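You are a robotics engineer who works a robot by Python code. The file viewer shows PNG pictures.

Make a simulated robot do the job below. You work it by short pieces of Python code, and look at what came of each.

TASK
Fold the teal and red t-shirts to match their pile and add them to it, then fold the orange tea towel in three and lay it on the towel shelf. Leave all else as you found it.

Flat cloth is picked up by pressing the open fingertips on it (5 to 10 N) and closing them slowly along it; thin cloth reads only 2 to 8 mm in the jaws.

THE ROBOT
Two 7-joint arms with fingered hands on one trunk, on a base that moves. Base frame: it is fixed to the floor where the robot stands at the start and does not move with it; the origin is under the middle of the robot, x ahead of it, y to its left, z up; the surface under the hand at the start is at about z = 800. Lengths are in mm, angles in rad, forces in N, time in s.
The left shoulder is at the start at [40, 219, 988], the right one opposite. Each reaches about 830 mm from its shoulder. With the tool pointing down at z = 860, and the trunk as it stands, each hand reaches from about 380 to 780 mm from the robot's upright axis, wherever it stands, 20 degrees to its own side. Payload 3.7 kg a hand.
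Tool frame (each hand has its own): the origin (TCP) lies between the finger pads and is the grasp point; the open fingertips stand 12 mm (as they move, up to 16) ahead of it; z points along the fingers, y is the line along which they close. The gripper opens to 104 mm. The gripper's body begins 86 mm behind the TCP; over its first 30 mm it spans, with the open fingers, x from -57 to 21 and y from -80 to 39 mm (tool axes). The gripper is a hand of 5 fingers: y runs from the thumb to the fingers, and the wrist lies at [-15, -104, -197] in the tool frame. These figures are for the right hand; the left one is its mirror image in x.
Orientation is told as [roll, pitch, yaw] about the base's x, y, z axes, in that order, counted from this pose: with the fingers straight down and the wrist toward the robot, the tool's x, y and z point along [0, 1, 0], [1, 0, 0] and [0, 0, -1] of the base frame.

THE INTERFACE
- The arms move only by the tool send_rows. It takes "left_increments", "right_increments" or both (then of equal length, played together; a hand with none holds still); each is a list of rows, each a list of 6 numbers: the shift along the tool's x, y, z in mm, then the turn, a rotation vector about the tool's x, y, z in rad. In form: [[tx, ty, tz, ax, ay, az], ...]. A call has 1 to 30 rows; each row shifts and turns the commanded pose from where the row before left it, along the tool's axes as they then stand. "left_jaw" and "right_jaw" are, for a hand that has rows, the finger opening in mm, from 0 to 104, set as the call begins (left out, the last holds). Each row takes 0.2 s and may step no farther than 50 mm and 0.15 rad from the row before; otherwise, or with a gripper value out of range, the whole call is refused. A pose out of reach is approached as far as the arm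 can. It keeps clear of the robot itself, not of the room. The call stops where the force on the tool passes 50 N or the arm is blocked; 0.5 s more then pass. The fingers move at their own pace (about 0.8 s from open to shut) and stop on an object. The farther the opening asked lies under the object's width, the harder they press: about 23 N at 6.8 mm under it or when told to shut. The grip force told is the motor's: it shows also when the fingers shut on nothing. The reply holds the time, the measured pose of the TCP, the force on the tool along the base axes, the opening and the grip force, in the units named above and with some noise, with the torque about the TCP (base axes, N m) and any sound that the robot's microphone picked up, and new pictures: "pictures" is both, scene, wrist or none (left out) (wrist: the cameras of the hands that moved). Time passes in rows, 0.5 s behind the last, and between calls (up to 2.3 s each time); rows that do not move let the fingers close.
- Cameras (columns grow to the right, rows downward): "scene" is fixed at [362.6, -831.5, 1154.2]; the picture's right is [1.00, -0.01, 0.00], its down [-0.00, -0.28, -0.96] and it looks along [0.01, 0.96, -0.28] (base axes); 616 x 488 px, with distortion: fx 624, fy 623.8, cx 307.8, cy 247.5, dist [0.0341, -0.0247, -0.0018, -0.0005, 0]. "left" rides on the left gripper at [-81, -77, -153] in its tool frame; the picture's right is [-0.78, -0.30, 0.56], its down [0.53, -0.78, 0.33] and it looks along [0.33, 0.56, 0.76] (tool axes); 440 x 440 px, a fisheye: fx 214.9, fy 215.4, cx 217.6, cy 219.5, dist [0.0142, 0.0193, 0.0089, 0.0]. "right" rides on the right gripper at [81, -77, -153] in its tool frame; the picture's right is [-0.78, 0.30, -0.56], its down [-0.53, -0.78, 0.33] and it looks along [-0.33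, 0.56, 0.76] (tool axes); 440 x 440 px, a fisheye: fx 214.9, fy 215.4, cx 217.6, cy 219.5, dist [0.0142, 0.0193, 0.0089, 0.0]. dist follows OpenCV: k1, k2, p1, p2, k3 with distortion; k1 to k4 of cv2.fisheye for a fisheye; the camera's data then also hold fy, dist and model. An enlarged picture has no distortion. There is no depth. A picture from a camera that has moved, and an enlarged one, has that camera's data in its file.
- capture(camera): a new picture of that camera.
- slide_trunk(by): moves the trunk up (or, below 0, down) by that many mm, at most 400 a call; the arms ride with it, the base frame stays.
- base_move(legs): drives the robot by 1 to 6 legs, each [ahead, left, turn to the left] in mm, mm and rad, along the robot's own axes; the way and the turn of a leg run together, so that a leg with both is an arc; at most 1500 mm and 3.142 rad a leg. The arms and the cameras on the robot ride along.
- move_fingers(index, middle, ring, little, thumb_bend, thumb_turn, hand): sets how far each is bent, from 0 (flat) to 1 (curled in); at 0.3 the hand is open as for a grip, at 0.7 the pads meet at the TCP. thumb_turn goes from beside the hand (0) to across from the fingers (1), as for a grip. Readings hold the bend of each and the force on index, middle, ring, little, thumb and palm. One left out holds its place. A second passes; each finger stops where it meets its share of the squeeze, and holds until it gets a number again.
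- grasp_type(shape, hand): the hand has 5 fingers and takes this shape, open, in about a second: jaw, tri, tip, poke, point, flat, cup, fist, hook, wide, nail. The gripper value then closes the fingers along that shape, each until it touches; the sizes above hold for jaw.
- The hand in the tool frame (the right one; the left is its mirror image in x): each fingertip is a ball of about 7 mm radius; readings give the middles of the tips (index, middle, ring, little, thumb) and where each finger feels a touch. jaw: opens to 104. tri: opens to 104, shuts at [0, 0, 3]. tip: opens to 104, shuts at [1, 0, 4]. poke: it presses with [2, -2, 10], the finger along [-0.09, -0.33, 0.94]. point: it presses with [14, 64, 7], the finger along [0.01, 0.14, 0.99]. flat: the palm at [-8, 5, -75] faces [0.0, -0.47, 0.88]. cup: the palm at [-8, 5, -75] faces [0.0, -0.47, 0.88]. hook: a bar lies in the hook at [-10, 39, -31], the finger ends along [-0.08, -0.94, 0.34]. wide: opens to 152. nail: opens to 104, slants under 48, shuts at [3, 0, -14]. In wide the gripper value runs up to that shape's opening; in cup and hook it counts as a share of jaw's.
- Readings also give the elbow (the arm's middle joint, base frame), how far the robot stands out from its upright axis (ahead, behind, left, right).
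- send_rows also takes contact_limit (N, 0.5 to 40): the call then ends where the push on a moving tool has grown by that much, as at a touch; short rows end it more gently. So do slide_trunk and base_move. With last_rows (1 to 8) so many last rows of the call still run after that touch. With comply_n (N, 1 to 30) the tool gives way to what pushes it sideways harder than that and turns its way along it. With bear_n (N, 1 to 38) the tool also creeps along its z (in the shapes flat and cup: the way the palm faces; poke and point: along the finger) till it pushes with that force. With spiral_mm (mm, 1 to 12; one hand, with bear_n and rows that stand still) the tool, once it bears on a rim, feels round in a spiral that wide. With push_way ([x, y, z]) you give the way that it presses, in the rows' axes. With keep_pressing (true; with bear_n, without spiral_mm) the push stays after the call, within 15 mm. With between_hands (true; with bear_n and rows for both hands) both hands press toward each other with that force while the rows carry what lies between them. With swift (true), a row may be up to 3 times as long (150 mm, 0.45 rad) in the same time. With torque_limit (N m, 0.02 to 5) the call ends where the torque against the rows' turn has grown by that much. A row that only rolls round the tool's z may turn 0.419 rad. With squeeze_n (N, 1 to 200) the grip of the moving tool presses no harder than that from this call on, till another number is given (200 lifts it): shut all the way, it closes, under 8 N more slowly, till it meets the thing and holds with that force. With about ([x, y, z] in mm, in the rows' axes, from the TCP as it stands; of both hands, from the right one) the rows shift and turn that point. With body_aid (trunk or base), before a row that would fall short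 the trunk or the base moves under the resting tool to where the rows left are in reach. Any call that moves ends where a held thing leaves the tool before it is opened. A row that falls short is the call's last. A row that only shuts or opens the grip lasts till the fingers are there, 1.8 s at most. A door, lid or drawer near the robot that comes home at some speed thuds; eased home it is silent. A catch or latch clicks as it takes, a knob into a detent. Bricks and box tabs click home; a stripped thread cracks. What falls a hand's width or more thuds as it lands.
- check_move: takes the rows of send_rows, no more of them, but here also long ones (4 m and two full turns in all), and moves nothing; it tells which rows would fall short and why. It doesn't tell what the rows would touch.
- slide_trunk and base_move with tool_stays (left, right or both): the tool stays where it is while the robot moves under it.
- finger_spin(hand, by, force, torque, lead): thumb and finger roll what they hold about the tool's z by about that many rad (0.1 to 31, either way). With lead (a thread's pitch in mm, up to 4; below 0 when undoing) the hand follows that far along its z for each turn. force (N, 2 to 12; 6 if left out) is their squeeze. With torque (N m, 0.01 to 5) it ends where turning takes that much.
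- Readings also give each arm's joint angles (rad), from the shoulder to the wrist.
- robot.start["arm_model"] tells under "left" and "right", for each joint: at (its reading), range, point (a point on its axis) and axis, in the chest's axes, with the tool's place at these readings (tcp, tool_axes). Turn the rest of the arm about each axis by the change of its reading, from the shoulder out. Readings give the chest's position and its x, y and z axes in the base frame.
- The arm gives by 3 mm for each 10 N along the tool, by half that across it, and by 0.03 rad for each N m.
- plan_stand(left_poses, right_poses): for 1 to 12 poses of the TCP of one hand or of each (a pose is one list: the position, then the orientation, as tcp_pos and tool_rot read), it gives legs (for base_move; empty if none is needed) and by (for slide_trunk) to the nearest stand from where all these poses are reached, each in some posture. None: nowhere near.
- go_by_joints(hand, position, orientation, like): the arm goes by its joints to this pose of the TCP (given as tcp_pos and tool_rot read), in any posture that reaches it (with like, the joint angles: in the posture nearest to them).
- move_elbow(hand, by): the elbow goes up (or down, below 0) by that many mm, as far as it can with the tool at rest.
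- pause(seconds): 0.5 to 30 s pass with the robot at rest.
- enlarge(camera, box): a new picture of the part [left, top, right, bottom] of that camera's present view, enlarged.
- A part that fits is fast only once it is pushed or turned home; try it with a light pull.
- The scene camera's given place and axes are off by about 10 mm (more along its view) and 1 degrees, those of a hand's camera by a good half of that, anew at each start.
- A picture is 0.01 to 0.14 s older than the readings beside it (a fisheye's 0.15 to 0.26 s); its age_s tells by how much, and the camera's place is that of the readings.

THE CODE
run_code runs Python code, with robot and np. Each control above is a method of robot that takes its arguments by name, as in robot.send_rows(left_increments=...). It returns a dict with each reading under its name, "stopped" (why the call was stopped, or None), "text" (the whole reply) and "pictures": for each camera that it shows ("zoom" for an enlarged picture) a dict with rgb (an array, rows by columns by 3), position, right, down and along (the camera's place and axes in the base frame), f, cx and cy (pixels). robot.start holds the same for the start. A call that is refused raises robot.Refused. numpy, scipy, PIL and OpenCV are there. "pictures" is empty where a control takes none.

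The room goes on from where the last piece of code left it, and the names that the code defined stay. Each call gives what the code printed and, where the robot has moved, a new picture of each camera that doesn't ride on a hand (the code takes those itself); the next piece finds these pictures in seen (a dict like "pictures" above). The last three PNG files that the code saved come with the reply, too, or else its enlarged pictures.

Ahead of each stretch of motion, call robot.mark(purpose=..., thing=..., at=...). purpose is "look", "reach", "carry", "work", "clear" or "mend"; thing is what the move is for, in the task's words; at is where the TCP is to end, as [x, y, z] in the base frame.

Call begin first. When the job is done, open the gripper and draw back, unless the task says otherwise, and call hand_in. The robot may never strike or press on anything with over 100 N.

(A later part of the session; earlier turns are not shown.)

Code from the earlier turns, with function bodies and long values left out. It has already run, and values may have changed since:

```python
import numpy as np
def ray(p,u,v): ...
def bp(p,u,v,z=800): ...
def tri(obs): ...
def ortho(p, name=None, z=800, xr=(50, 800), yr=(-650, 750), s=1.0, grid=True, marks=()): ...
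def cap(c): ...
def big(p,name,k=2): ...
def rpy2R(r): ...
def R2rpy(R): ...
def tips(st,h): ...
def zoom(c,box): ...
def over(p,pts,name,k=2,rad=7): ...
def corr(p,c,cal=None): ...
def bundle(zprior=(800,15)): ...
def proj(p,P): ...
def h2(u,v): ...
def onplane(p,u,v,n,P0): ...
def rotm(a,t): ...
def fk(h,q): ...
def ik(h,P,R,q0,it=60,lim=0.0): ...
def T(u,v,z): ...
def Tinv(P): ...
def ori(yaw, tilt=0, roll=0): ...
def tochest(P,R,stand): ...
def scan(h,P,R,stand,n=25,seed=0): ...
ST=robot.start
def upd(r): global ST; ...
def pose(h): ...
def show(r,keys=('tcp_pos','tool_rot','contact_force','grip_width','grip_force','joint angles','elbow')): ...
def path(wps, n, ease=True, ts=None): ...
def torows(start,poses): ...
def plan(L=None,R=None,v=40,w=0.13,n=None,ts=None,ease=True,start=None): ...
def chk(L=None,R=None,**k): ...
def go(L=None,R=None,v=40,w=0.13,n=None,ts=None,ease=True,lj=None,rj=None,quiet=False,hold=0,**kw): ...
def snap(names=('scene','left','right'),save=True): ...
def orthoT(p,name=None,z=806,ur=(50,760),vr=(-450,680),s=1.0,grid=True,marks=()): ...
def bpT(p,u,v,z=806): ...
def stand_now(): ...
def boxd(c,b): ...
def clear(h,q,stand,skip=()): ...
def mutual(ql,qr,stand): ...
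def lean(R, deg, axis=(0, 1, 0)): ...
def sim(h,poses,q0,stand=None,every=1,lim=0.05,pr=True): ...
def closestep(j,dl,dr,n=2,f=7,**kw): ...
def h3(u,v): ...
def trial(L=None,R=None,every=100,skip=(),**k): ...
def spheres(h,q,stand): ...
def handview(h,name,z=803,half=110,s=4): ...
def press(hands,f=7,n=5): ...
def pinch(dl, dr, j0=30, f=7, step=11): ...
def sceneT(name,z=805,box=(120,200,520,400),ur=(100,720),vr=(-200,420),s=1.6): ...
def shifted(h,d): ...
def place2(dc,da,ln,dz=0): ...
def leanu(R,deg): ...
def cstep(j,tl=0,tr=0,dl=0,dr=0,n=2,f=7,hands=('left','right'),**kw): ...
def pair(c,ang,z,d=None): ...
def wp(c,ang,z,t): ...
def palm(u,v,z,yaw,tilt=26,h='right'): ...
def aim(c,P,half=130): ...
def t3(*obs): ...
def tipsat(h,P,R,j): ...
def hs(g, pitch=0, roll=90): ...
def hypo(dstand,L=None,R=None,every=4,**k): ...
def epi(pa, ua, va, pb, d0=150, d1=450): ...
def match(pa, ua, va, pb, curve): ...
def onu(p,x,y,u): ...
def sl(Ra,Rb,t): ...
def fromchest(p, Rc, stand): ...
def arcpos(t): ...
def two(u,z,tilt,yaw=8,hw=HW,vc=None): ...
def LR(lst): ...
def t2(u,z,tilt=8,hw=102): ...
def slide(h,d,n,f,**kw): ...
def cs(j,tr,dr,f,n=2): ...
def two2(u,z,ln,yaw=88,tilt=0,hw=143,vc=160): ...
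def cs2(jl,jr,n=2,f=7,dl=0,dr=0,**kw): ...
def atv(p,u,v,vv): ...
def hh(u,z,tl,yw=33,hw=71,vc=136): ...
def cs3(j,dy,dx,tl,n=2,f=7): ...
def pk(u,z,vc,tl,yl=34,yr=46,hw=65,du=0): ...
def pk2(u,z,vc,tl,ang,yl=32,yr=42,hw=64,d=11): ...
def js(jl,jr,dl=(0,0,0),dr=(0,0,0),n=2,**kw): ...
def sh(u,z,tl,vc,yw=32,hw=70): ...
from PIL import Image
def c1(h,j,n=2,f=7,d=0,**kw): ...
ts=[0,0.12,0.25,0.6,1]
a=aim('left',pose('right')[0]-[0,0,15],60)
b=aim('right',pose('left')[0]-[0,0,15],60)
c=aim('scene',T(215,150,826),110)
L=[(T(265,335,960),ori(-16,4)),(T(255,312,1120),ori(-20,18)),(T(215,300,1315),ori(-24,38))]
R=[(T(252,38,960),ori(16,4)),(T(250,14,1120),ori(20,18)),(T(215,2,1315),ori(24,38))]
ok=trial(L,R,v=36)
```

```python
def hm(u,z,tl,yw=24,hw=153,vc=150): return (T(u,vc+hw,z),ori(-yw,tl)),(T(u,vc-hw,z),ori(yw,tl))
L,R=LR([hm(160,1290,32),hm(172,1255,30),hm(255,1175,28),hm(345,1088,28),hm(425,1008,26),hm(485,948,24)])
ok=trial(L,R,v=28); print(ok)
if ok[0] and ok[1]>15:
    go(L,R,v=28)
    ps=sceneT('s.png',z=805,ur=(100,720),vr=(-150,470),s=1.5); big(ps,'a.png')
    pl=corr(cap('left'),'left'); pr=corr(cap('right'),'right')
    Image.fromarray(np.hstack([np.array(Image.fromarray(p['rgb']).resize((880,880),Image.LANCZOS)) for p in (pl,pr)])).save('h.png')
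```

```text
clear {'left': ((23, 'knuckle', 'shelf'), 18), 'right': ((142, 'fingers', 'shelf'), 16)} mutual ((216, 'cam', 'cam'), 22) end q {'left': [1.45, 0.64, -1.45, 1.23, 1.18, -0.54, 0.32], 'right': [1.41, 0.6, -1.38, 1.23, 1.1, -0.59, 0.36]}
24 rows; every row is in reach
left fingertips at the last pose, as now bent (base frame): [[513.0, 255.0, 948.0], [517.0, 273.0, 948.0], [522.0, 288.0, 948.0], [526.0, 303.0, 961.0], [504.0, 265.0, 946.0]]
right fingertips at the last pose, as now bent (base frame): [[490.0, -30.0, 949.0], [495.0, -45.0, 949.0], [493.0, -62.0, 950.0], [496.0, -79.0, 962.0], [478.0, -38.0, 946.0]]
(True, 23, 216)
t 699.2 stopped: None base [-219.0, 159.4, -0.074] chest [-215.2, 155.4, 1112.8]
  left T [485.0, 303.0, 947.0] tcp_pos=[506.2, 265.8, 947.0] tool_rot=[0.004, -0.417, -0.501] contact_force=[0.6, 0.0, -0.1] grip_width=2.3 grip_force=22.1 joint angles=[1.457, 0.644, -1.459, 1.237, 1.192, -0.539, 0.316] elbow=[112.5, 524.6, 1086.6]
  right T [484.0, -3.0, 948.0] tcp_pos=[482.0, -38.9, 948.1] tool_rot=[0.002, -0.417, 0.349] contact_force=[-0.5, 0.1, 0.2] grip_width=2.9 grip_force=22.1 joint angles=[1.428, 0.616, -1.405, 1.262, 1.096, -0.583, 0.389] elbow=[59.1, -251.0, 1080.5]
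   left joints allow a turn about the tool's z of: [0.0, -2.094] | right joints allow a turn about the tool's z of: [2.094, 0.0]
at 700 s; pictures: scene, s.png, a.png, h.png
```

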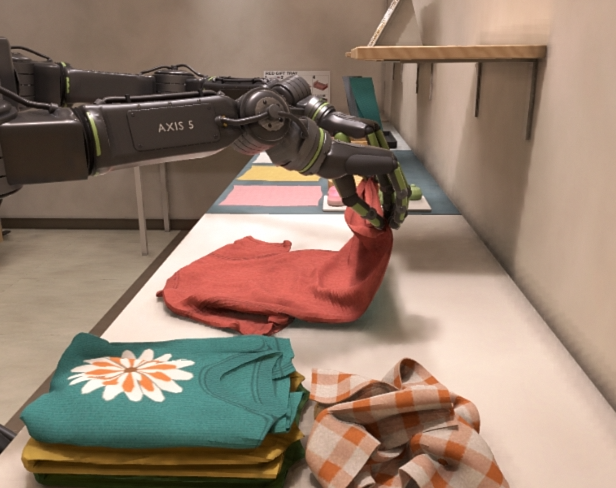

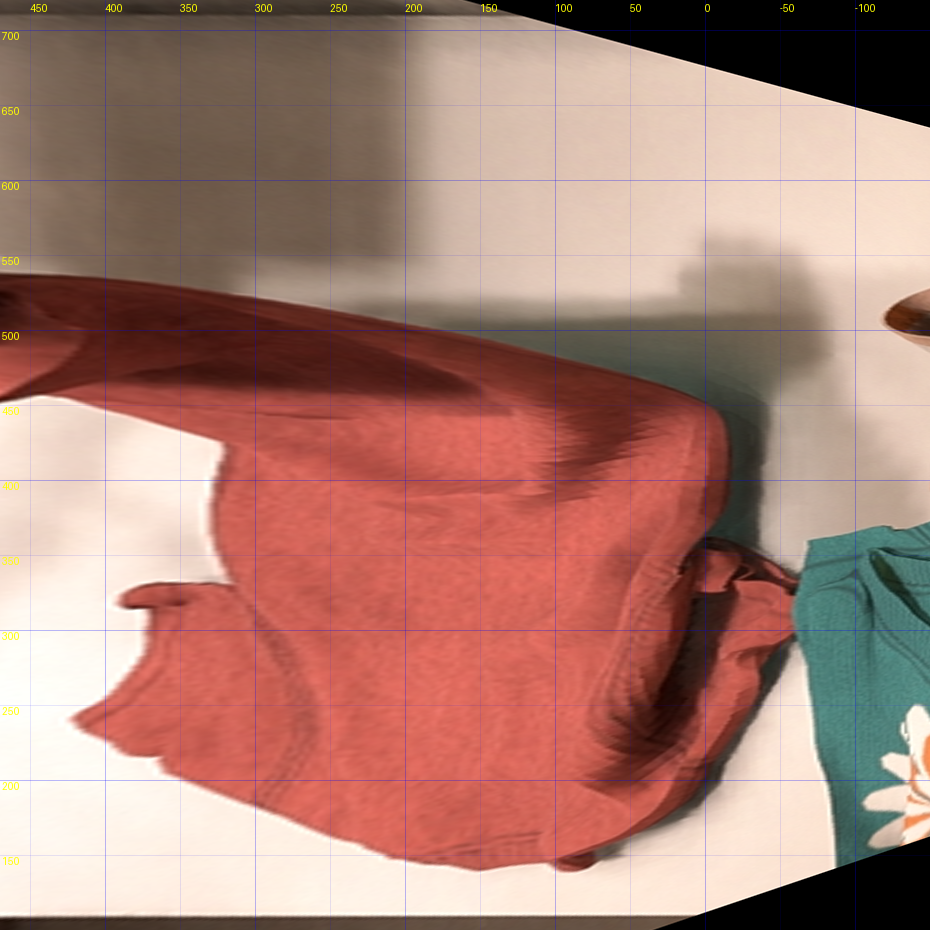

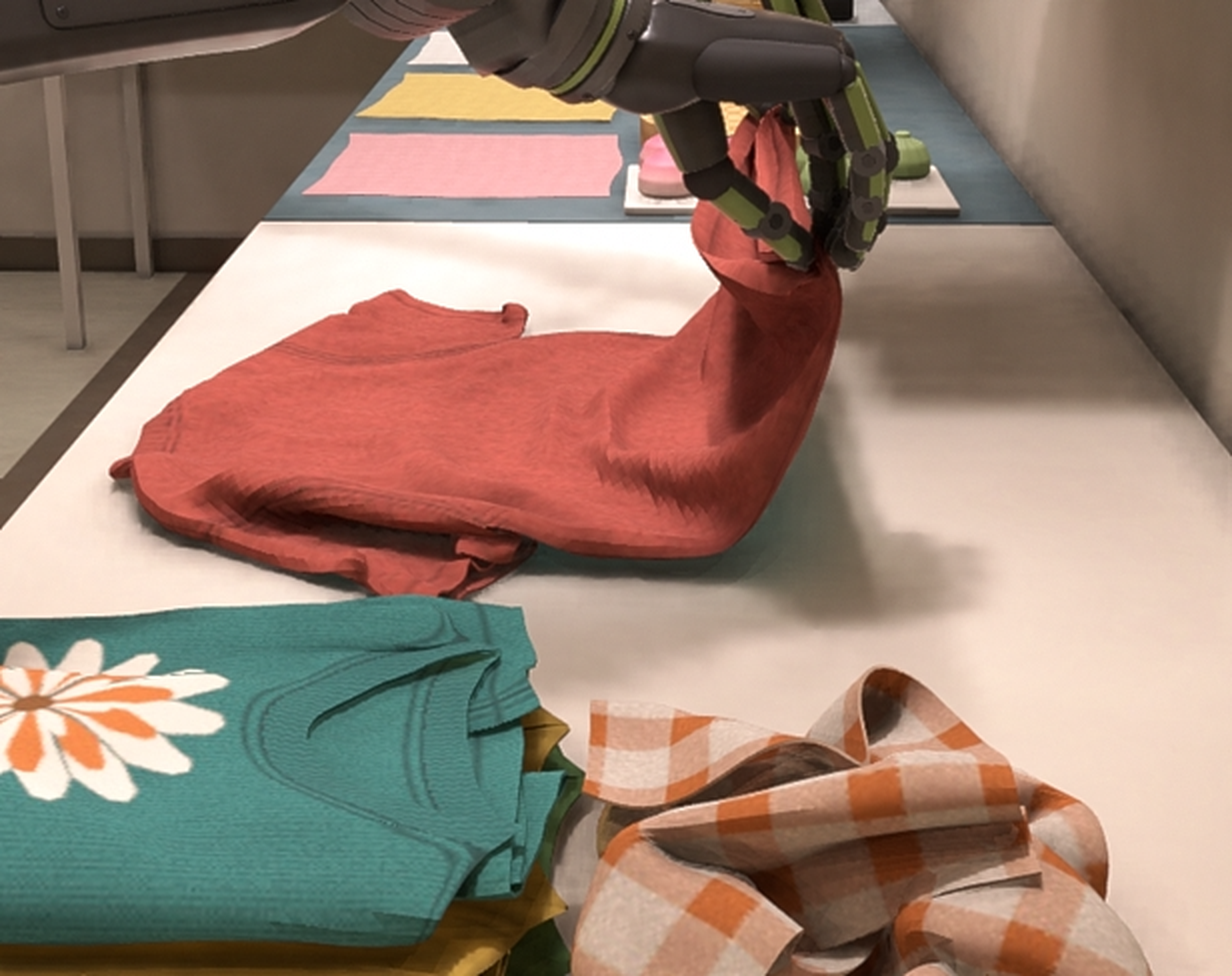

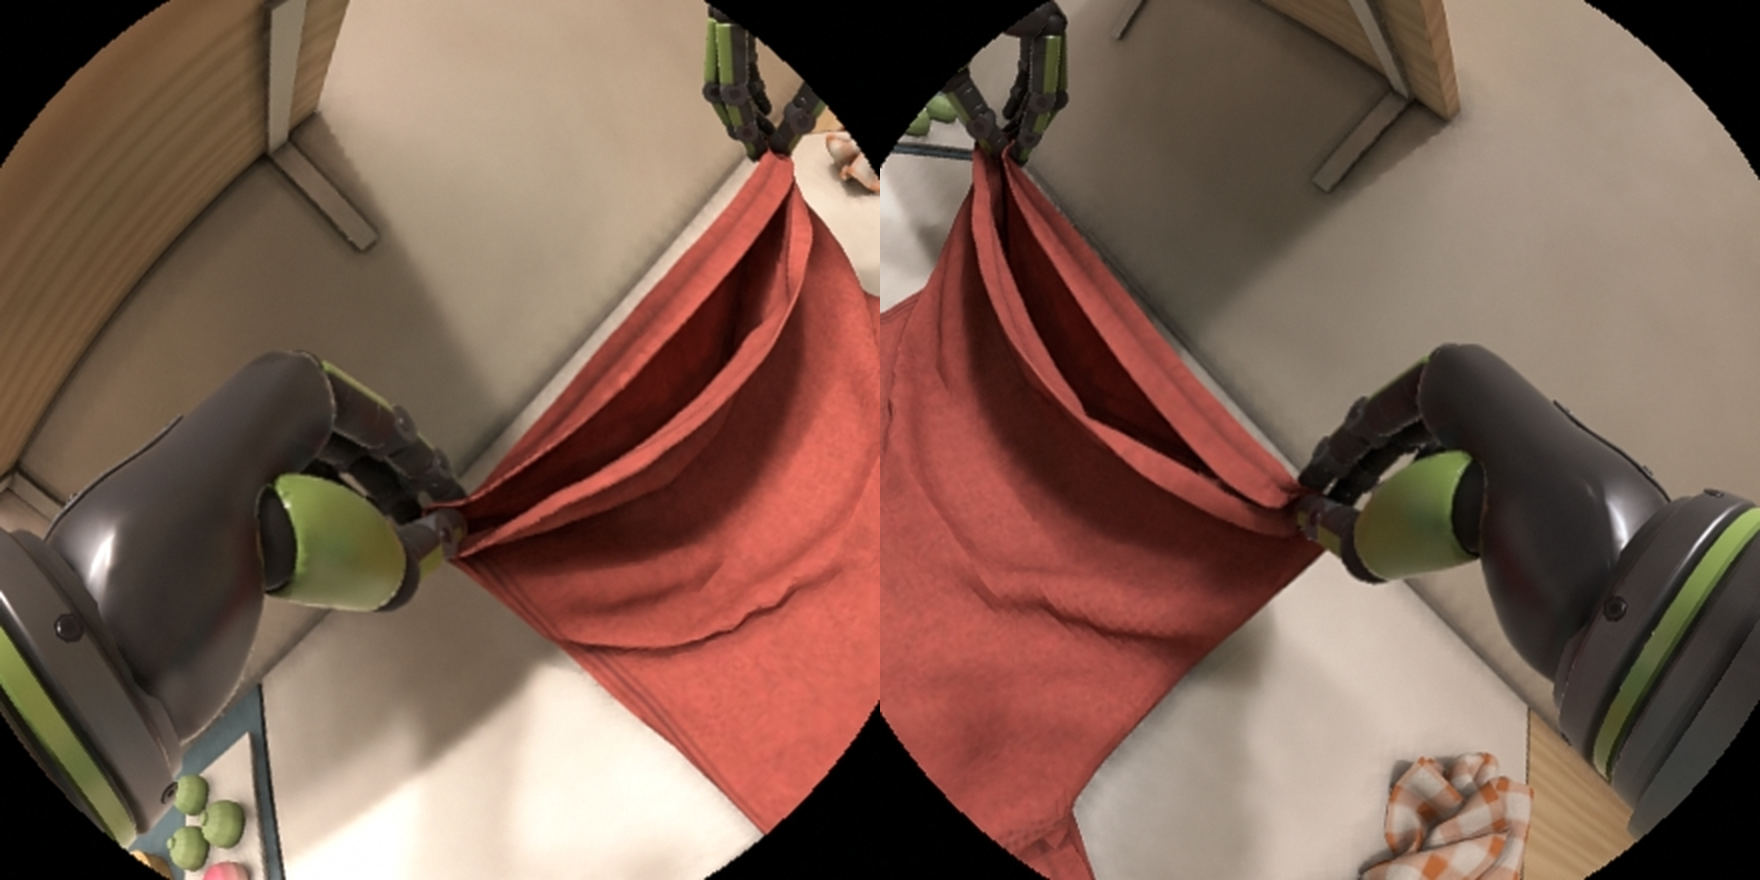

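```python
r=upd(robot.base_move(legs=[[190,10,0]],tool_stays='both')); show(r); print(Tinv(np.r_[r['base_pose'][:2],0]) if 'base_pose' in r else [k for k in r if 'base' in k])
L,R=LR([hm(540,895,20,hw=154),hm(590,850,14,hw=155),hm(616,822,8,hw=155)])
ok=trial(L,R,v=20); print(ok)
if ok[0] and ok[1]>12:
    go(L,R,v=20)
    ps=sceneT('s.png',z=805,ur=(100,720),vr=(-150,470),s=1.5); big(ps,'a.png')
    pl=corr(cap('left'),'left'); pr=corr(cap('right'),'right')
    Image.fromarray(np.hstack([np.array(Image.fromarray(p['rgb']).resize((880,880),Image.LANCZOS)) for p in (pl,pr)])).save('h.png')
```

```text
t 703.9 stopped: None base [-28.5, 151.3, -0.072] chest [-27.0, 151.8, 1112.9]
  left T [484.0, 302.0, 948.0] tcp_pos=[504.9, 264.9, 947.9] tool_rot=[0.004, -0.419, -0.502] contact_force=[0.1, -0.7, 0.8] grip_width=2.3 grip_force=22.1 joint angles=[1.306, 1.047, -1.353, 2.131, 0.668, -0.834, 0.934] elbow=[214.6, 617.8, 1074.1]
  right T [482.0, -3.0, 949.0] tcp_pos=[480.7, -38.3, 948.9] tool_rot=[0.001, -0.417, 0.348] contact_force=[0.0, 0.8, -0.5] grip_width=2.9 grip_force=21.8 joint angles=[1.274, 1.052, -1.314, 2.143, 0.672, -0.85, 0.925] elbow=[139.3, -348.4, 1070.2]
[]
clear {'left': ((38, 'fingers', 'wall'), 11), 'right': ((38, 'fingers', 'wall'), 11)} mutual ((191, 'cam', 'cam'), 11) end q {'left': [1.34, 0.61, -1.55, 1.27, 1.13, -0.66, 0.41], 'right': [1.31, 0.62, -1.51, 1.28, 1.12, -0.68, 0.4]}
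12 rows; every row is in reach
left fingertips at the last pose, as now bent (base frame): [[644.0, 248.0, 819.0], [647.0, 266.0, 821.0], [653.0, 281.0, 821.0], [659.0, 295.0, 834.0], [634.0, 258.0, 821.0]]
right fingertips at the last pose, as now bent (base frame): [[622.0, -42.0, 820.0], [626.0, -58.0, 820.0], [626.0, -75.0, 823.0], [631.0, -90.0, 835.0], [610.0, -51.0, 821.0]]
(True, 38, 191)
t 707.0 stopped: None base [-28.7, 151.4, -0.072] chest [-26.3, 151.8, 1114.9]
  left T [617.0, 305.0, 822.0] tcp_pos=[637.9, 258.0, 822.0] tool_rot=[-0.003, -0.141, -0.49] contact_force=[0.0, -0.1, -0.2] grip_width=2.3 grip_force=22.0 joint angles=[1.335, 0.616, -1.536, 1.283, 1.121, -0.67, 0.417] elbow=[301.9, 516.4, 1051.3]
  right T [615.0, -5.0, 822.0] tcp_pos=[613.2, -50.7, 821.7] tool_rot=[-0.002, -0.139, 0.345] contact_force=[-0.5, -0.1, -0.8] grip_width=2.8 grip_force=21.3 joint angles=[1.309, 0.623, -1.494, 1.295, 1.094, -0.688, 0.41] elbow=[244.3, -257.2, 1048.3]
   left joints allow a turn about the tool's z of: [1.047, -1.92] | right joints allow a turn about the tool's z of: [1.92, -1.047]
at 707 s; pictures: scene, s.png, a.png, h.png
```

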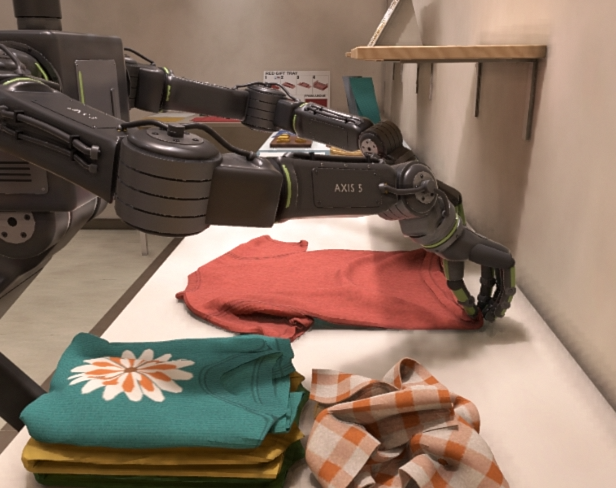

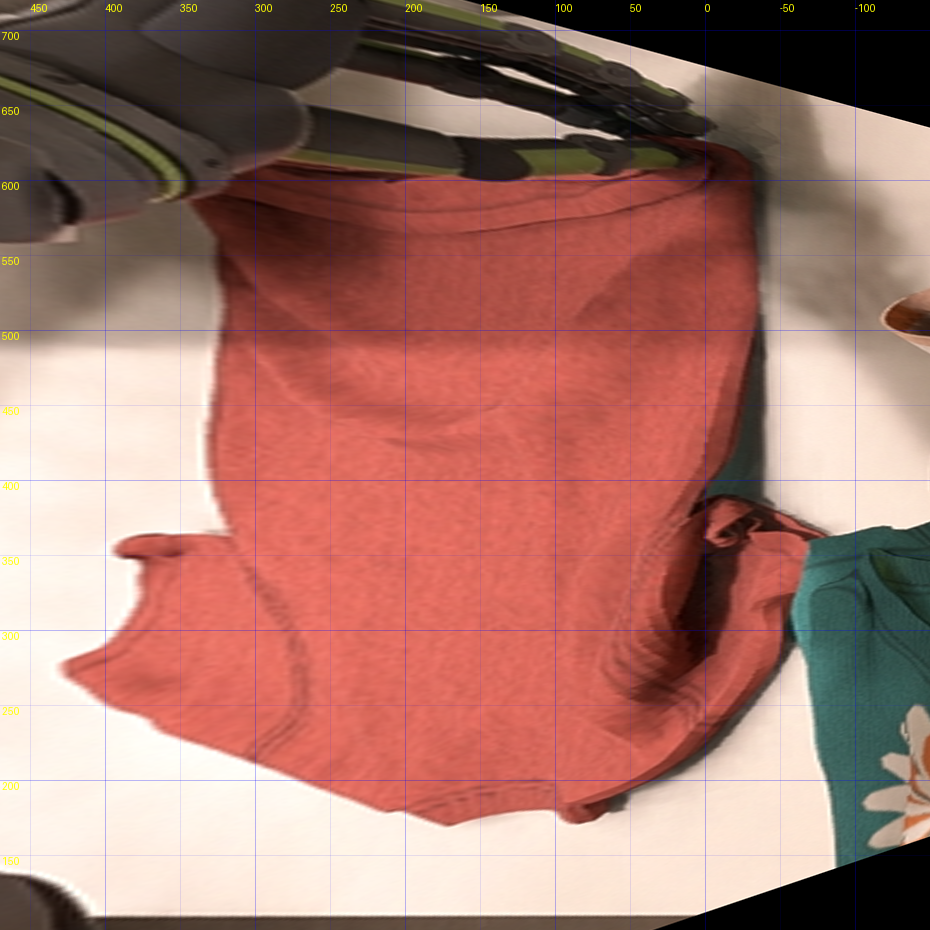

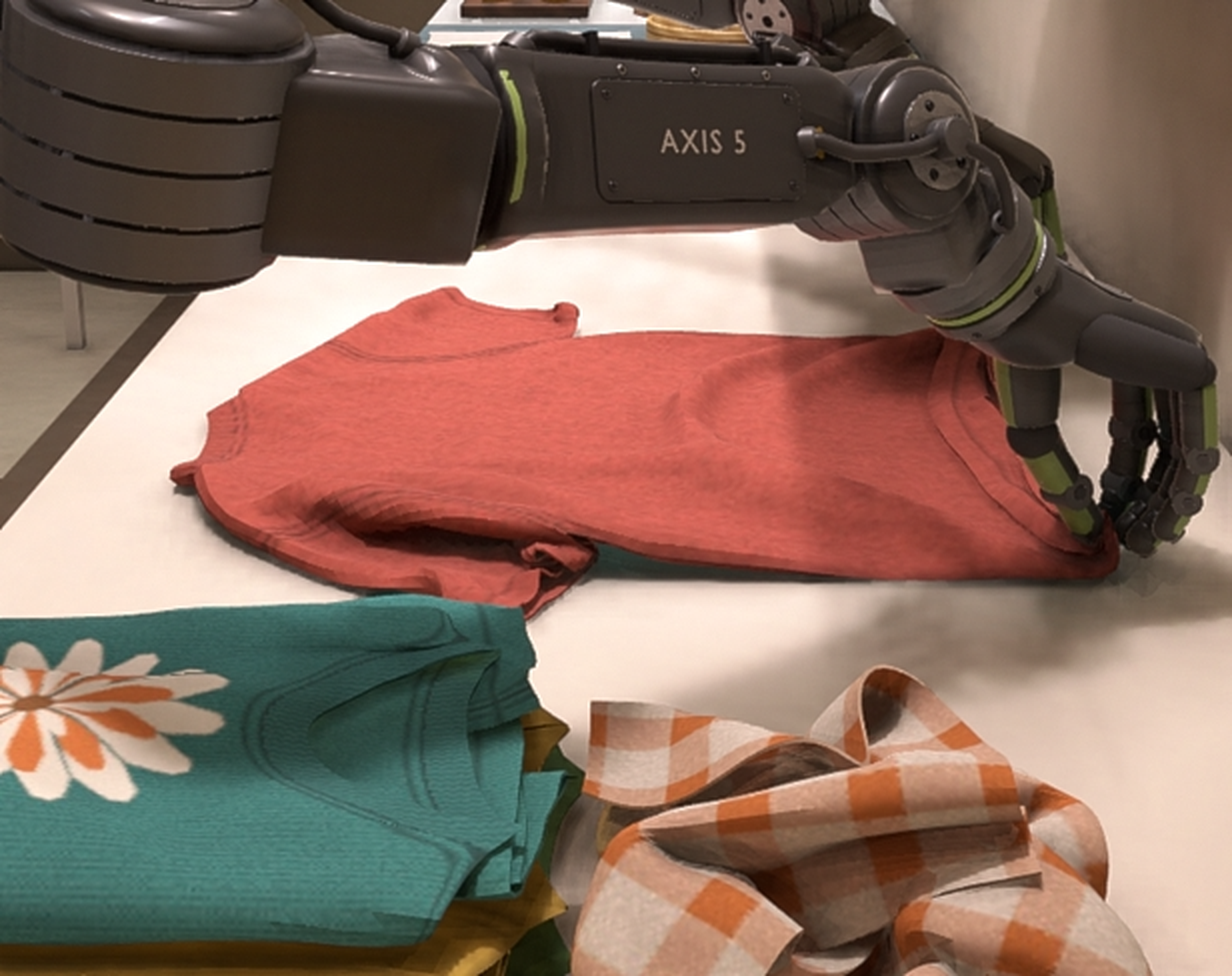

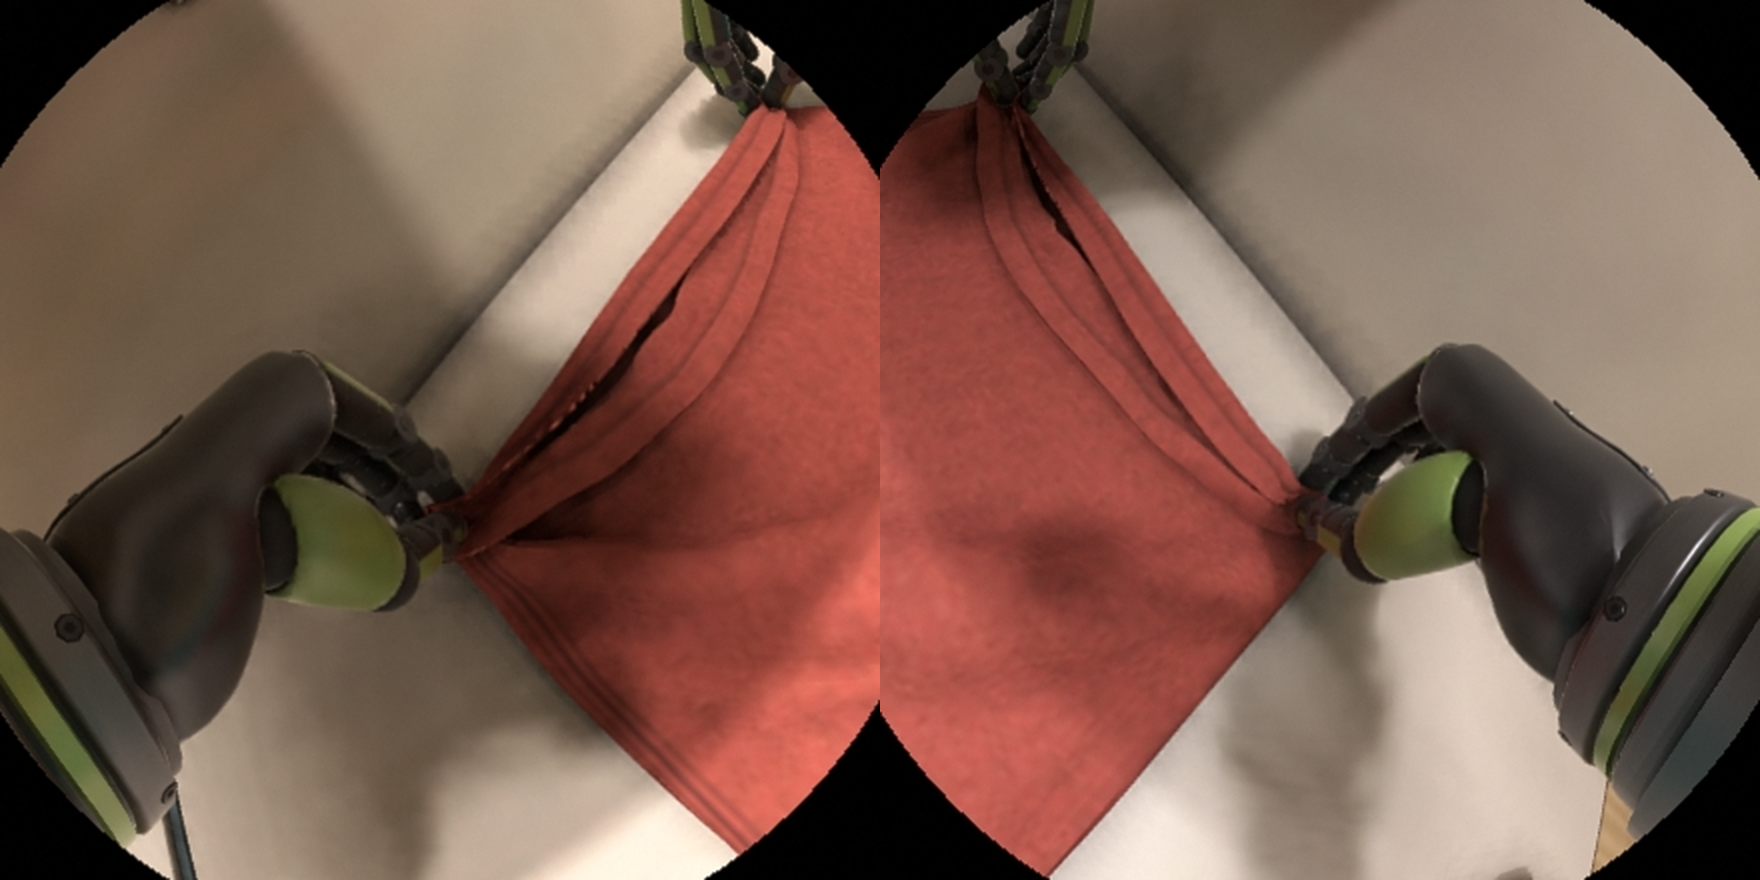

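```python
robot.mark(purpose='clear',thing='red t-shirt',at=T(650,150,826).tolist())
L,R=LR([hm(630,824,18,hw=159),hm(652,827,28,hw=166),hm(658,850,30,hw=168)])
ok=trial(L,R,n=9); print(ok)
if ok[0] and ok[1]>8:
    go(L,R,n=9,lj=24,rj=24,contact_limit=10)
    pl=corr(cap('left'),'left'); pr=corr(cap('right'),'right')
    Image.fromarray(np.hstack([np.array(Image.fromarray(p['rgb']).resize((880,880),Image.LANCZOS)) for p in (pl,pr)])).save('h.png')
    ps=sceneT('s.png',z=805,ur=(100,720),vr=(-150,470),s=1.5)
```

```text
clear {'left': ((14, 'fingers', 'wall'), 8), 'right': ((14, 'fingers', 'wall'), 8)} mutual ((193, 'cam', 'cam'), 0) end q {'left': [1.17, 0.68, -1.39, 1.28, 0.73, -0.3, 0.61], 'right': [1.15, 0.68, -1.35, 1.28, 0.74, -0.31, 0.58]}
9 rows; every row is in reach
left fingertips at the last pose, as now bent (base frame): [[686.0, 258.0, 851.0], [689.0, 277.0, 850.0], [695.0, 291.0, 851.0], [697.0, 307.0, 862.0], [677.0, 268.0, 848.0]]
right fingertips at the last pose, as now bent (base frame): [[664.0, -58.0, 852.0], [668.0, -74.0, 851.0], [667.0, -91.0, 852.0], [668.0, -108.0, 863.0], [652.0, -67.0, 848.0]]
(True, 14, 193)
t 710.3 stopped: None base [-28.7, 151.4, -0.072] chest [-26.6, 151.6, 1114.9]
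  left T [657.0, 319.0, 850.0] tcp_pos=[678.5, 269.9, 850.1] tool_rot=[0.004, -0.519, -0.498] contact_force=[-0.7, 0.7, 0.3] grip_width=25.9 grip_force=0.1 joint angles=[1.169, 0.686, -1.367, 1.29, 0.75, -0.311, 0.581] elbow=[277.9, 537.2, 1018.7]
  right T [659.0, -19.0, 849.0] tcp_pos=[655.8, -67.4, 849.2] tool_rot=[0.002, -0.525, 0.342] contact_force=[-0.6, 0.1, -0.1] grip_width=24.7 grip_force=0.0 joint angles=[1.141, 0.679, -1.323, 1.286, 0.752, -0.321, 0.553] elbow=[217.0, -269.9, 1011.1]
   left joints allow a turn about the tool's z of: [0.0, -2.443] | right joints allow a turn about the tool's z of: [2.443, 0.0]
at 711 s; pictures: scene, h.png, s.png
```

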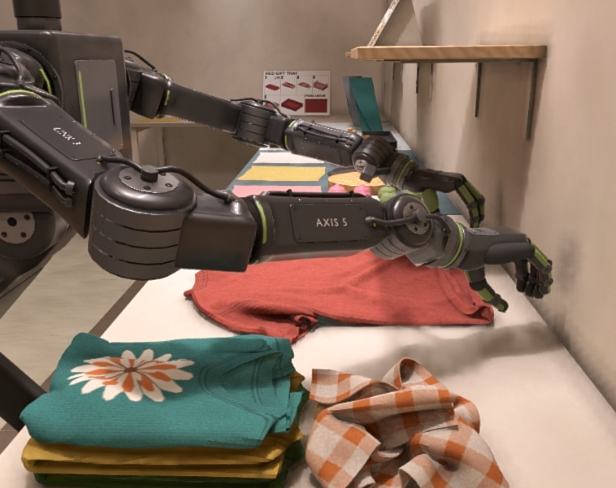

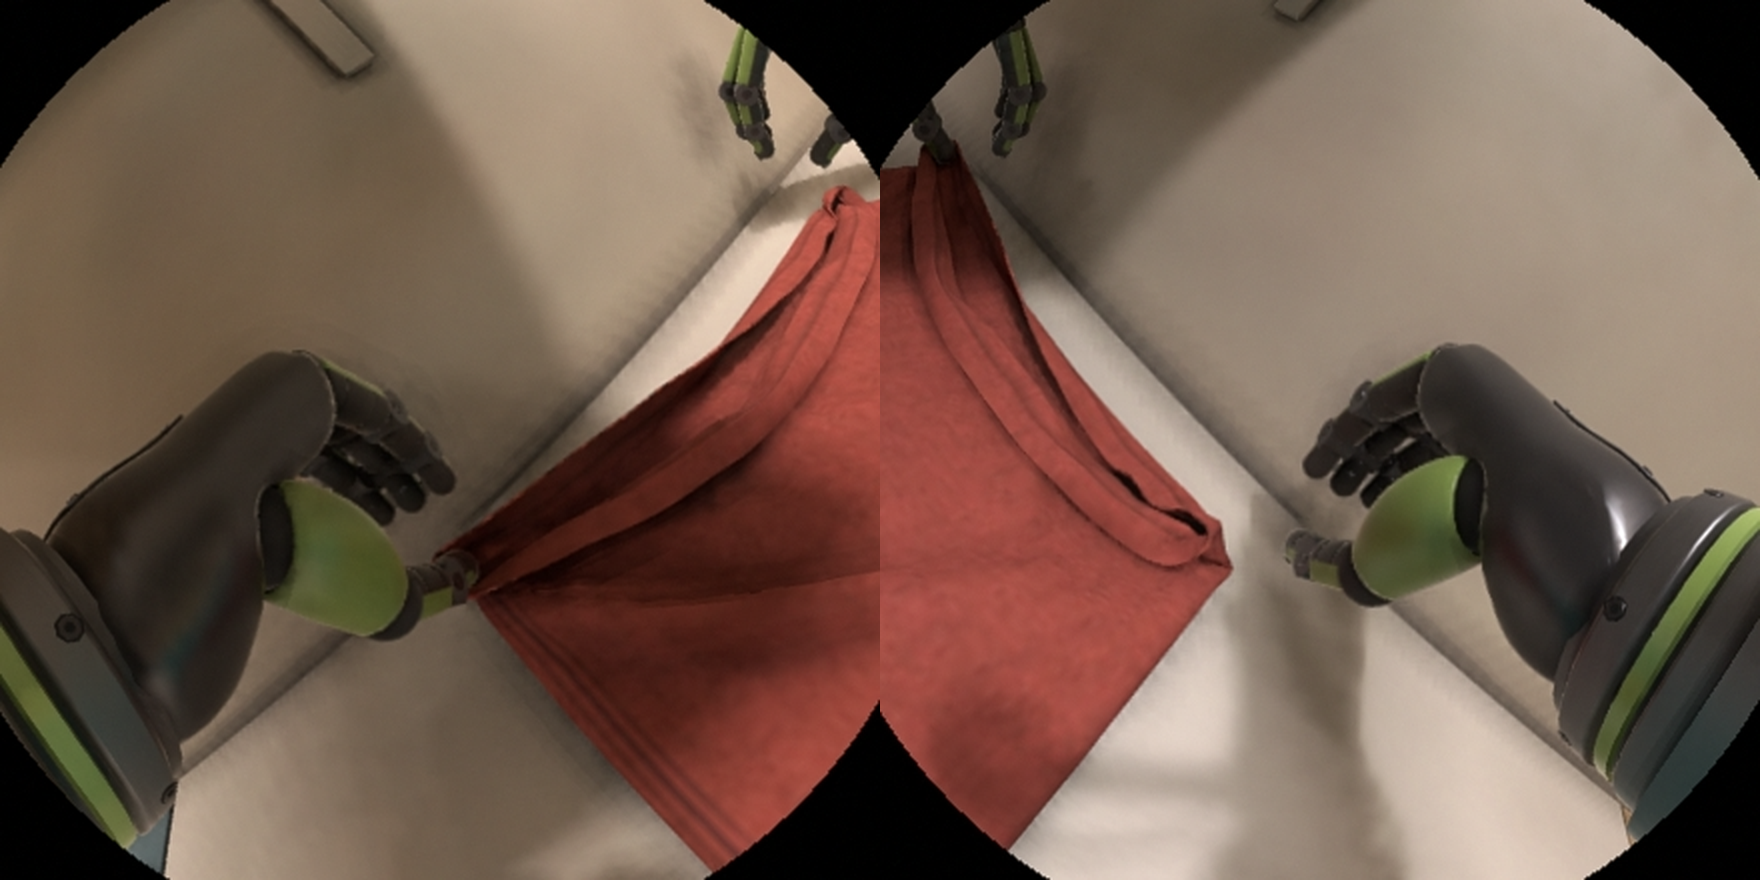

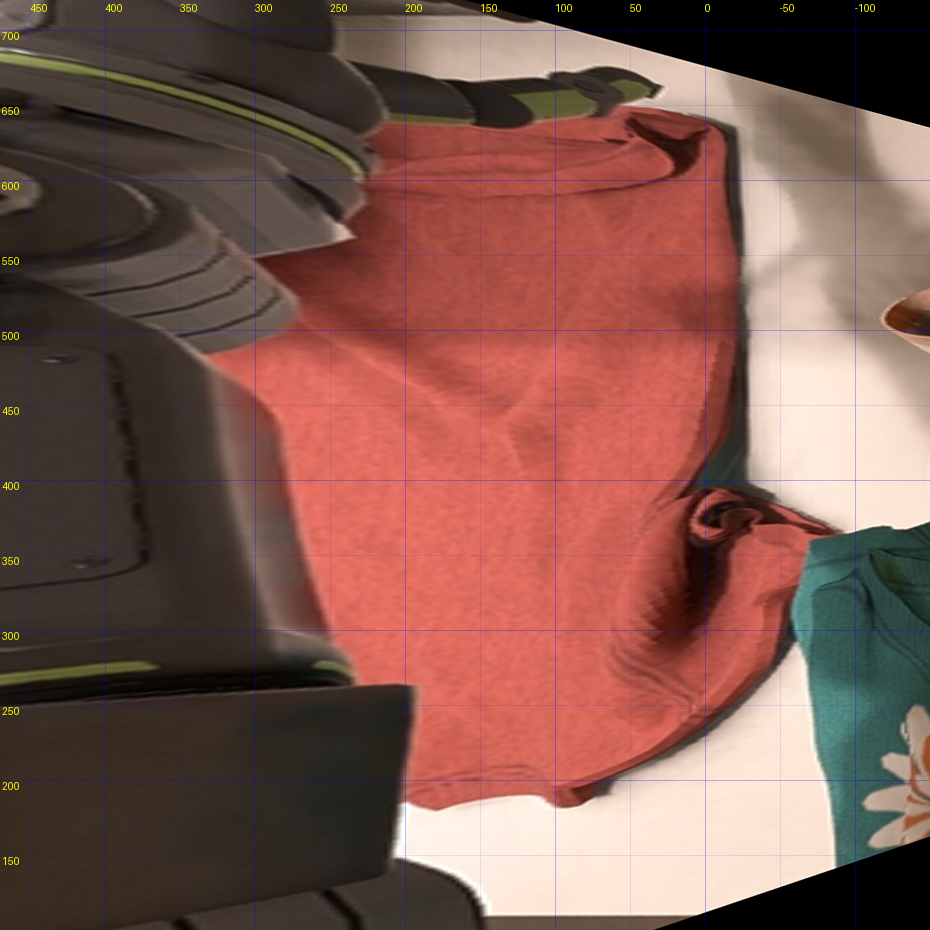

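```python
b=aim('right',pose('left')[0]-[15,0,15],70); big(b,'b.png'); a=aim('left',pose('left')[0]-[15,0,15],60); big(a,'a.png'); print(np.round([Tinv(t) for t in tips(ST,'left')]))
```

```text
[[670. 306. 856.]
 [679. 321. 857.]
 [684. 337. 860.]
 [686. 353. 872.]
 [642. 326. 837.]]
at 711 s; pictures: b.png, a.png
```

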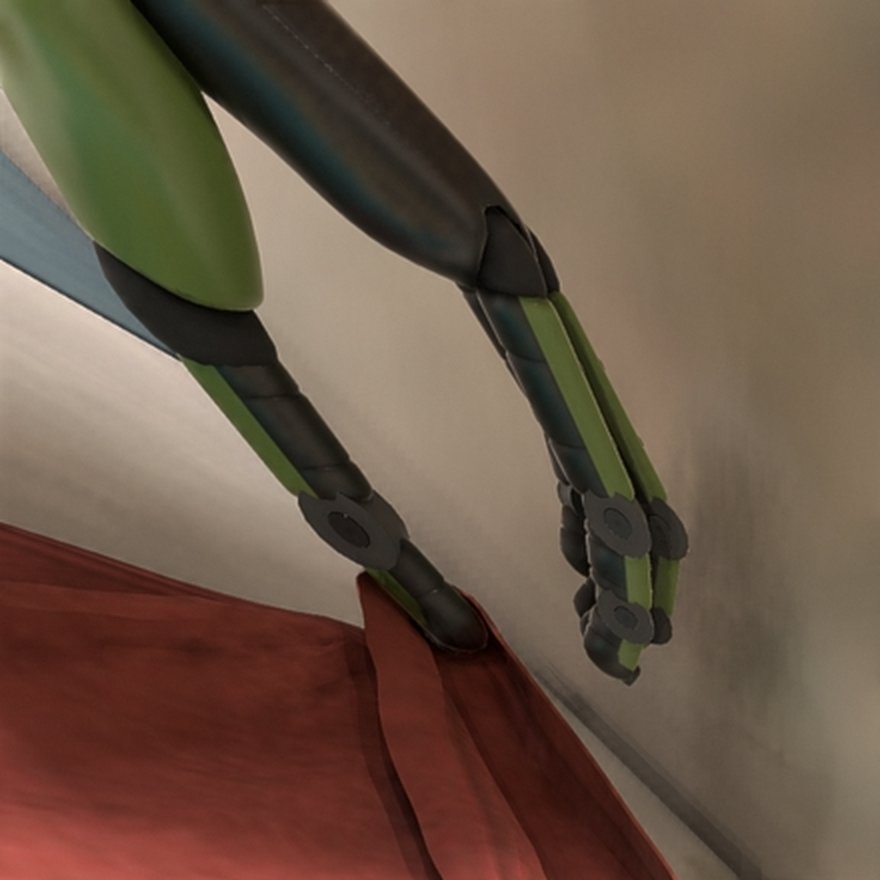

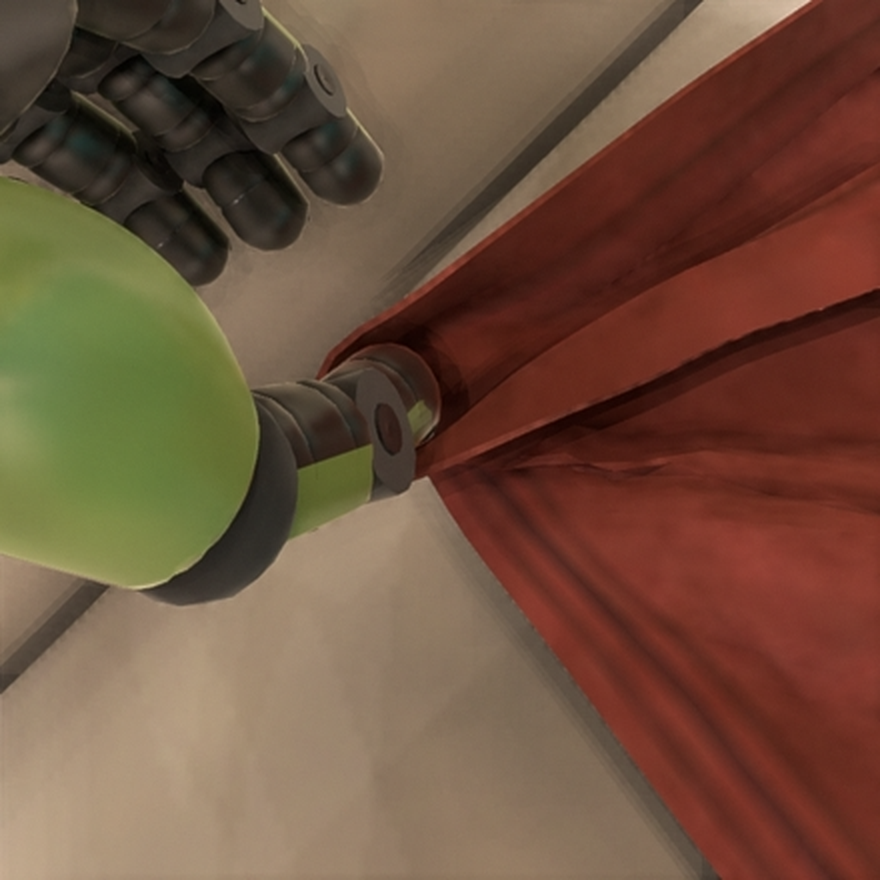

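```python
L=[(T(658,312,830),ori(-24,30)),(T(655,296,832),ori(-26,28)),(T(648,292,875),ori(-32,22))]
R=[(T(640,-15,872),ori(26,26)),(T(590,0,900),ori(30,20)),(T(480,50,935),ori(40,10))]
ts=[0,0.3,0.55,1]
ok=trial(L,R,n=12,ts=ts); print(ok)
if ok[0] and ok[1]>8:
    go(L,R,n=12,ts=ts,rj=40,contact_limit=10)
    pl=corr(cap('left'),'left'); pr=corr(cap('right'),'right')
    Image.fromarray(np.hstack([np.array(Image.fromarray(p['rgb']).resize((880,880),Image.LANCZOS)) for p in (pl,pr)])).save('h.png')
    ps=sceneT('s.png',z=805,ur=(100,720),vr=(-150,470),s=1.5)
    orthoT(pr,'o.png',z=806,ur=(100,720),vr=(-150,470),s=1.5)
```

```text
clear {'left': ((14, 'fingers', 'wall'), 2), 'right': ((13, 'fingers', 'wall'), 0)} mutual ((184, 'cam', 'fingers'), 11) end q {'left': [1.46, 0.63, -1.71, 1.24, 1.42, -0.32, 0.15], 'right': [1.48, 0.85, -1.47, 1.92, 1.18, -0.86, 0.48]}
12 rows; every row is in reach
left fingertips at the last pose, as now bent (base frame): [[681.0, 226.0, 878.0], [692.0, 239.0, 879.0], [700.0, 253.0, 881.0], [706.0, 267.0, 895.0], [655.0, 252.0, 864.0]]
right fingertips at the last pose, as now bent (base frame): [[494.0, 31.0, 936.0], [504.0, 17.0, 936.0], [514.0, 5.0, 940.0], [522.0, -8.0, 952.0], [466.0, 4.0, 930.0]]
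(True, 13, 184)
t 720.0 stopped: None base [-28.7, 151.4, -0.072] chest [-26.7, 151.5, 1114.7]
  left T [650.0, 292.0, 876.0] tcp_pos=[669.7, 243.2, 875.9] tool_rot=[0.0, -0.394, -0.63] contact_force=[1.1, 0.2, -0.3] grip_width=25.9 grip_force=0.1 joint angles=[1.477, 0.639, -1.735, 1.244, 1.405, -0.302, 0.185] elbow=[301.2, 519.6, 1087.1]
  right T [479.0, 51.0, 936.0] tcp_pos=[481.9, 15.0, 936.3] tool_rot=[0.001, -0.174, 0.626] contact_force=[0.3, -0.2, -0.3] grip_width=39.6 grip_force=0.1 joint angles=[1.517, 0.859, -1.504, 1.925, 1.19, -0.852, 0.494] elbow=[198.2, -310.9, 1106.0]
   left joints allow a turn about the tool's z of: [0.0, 0.0] | right joints allow a turn about the tool's z of: [2.618, -3.142]
at 720 s; pictures: scene, h.png, s.png, o.png
```

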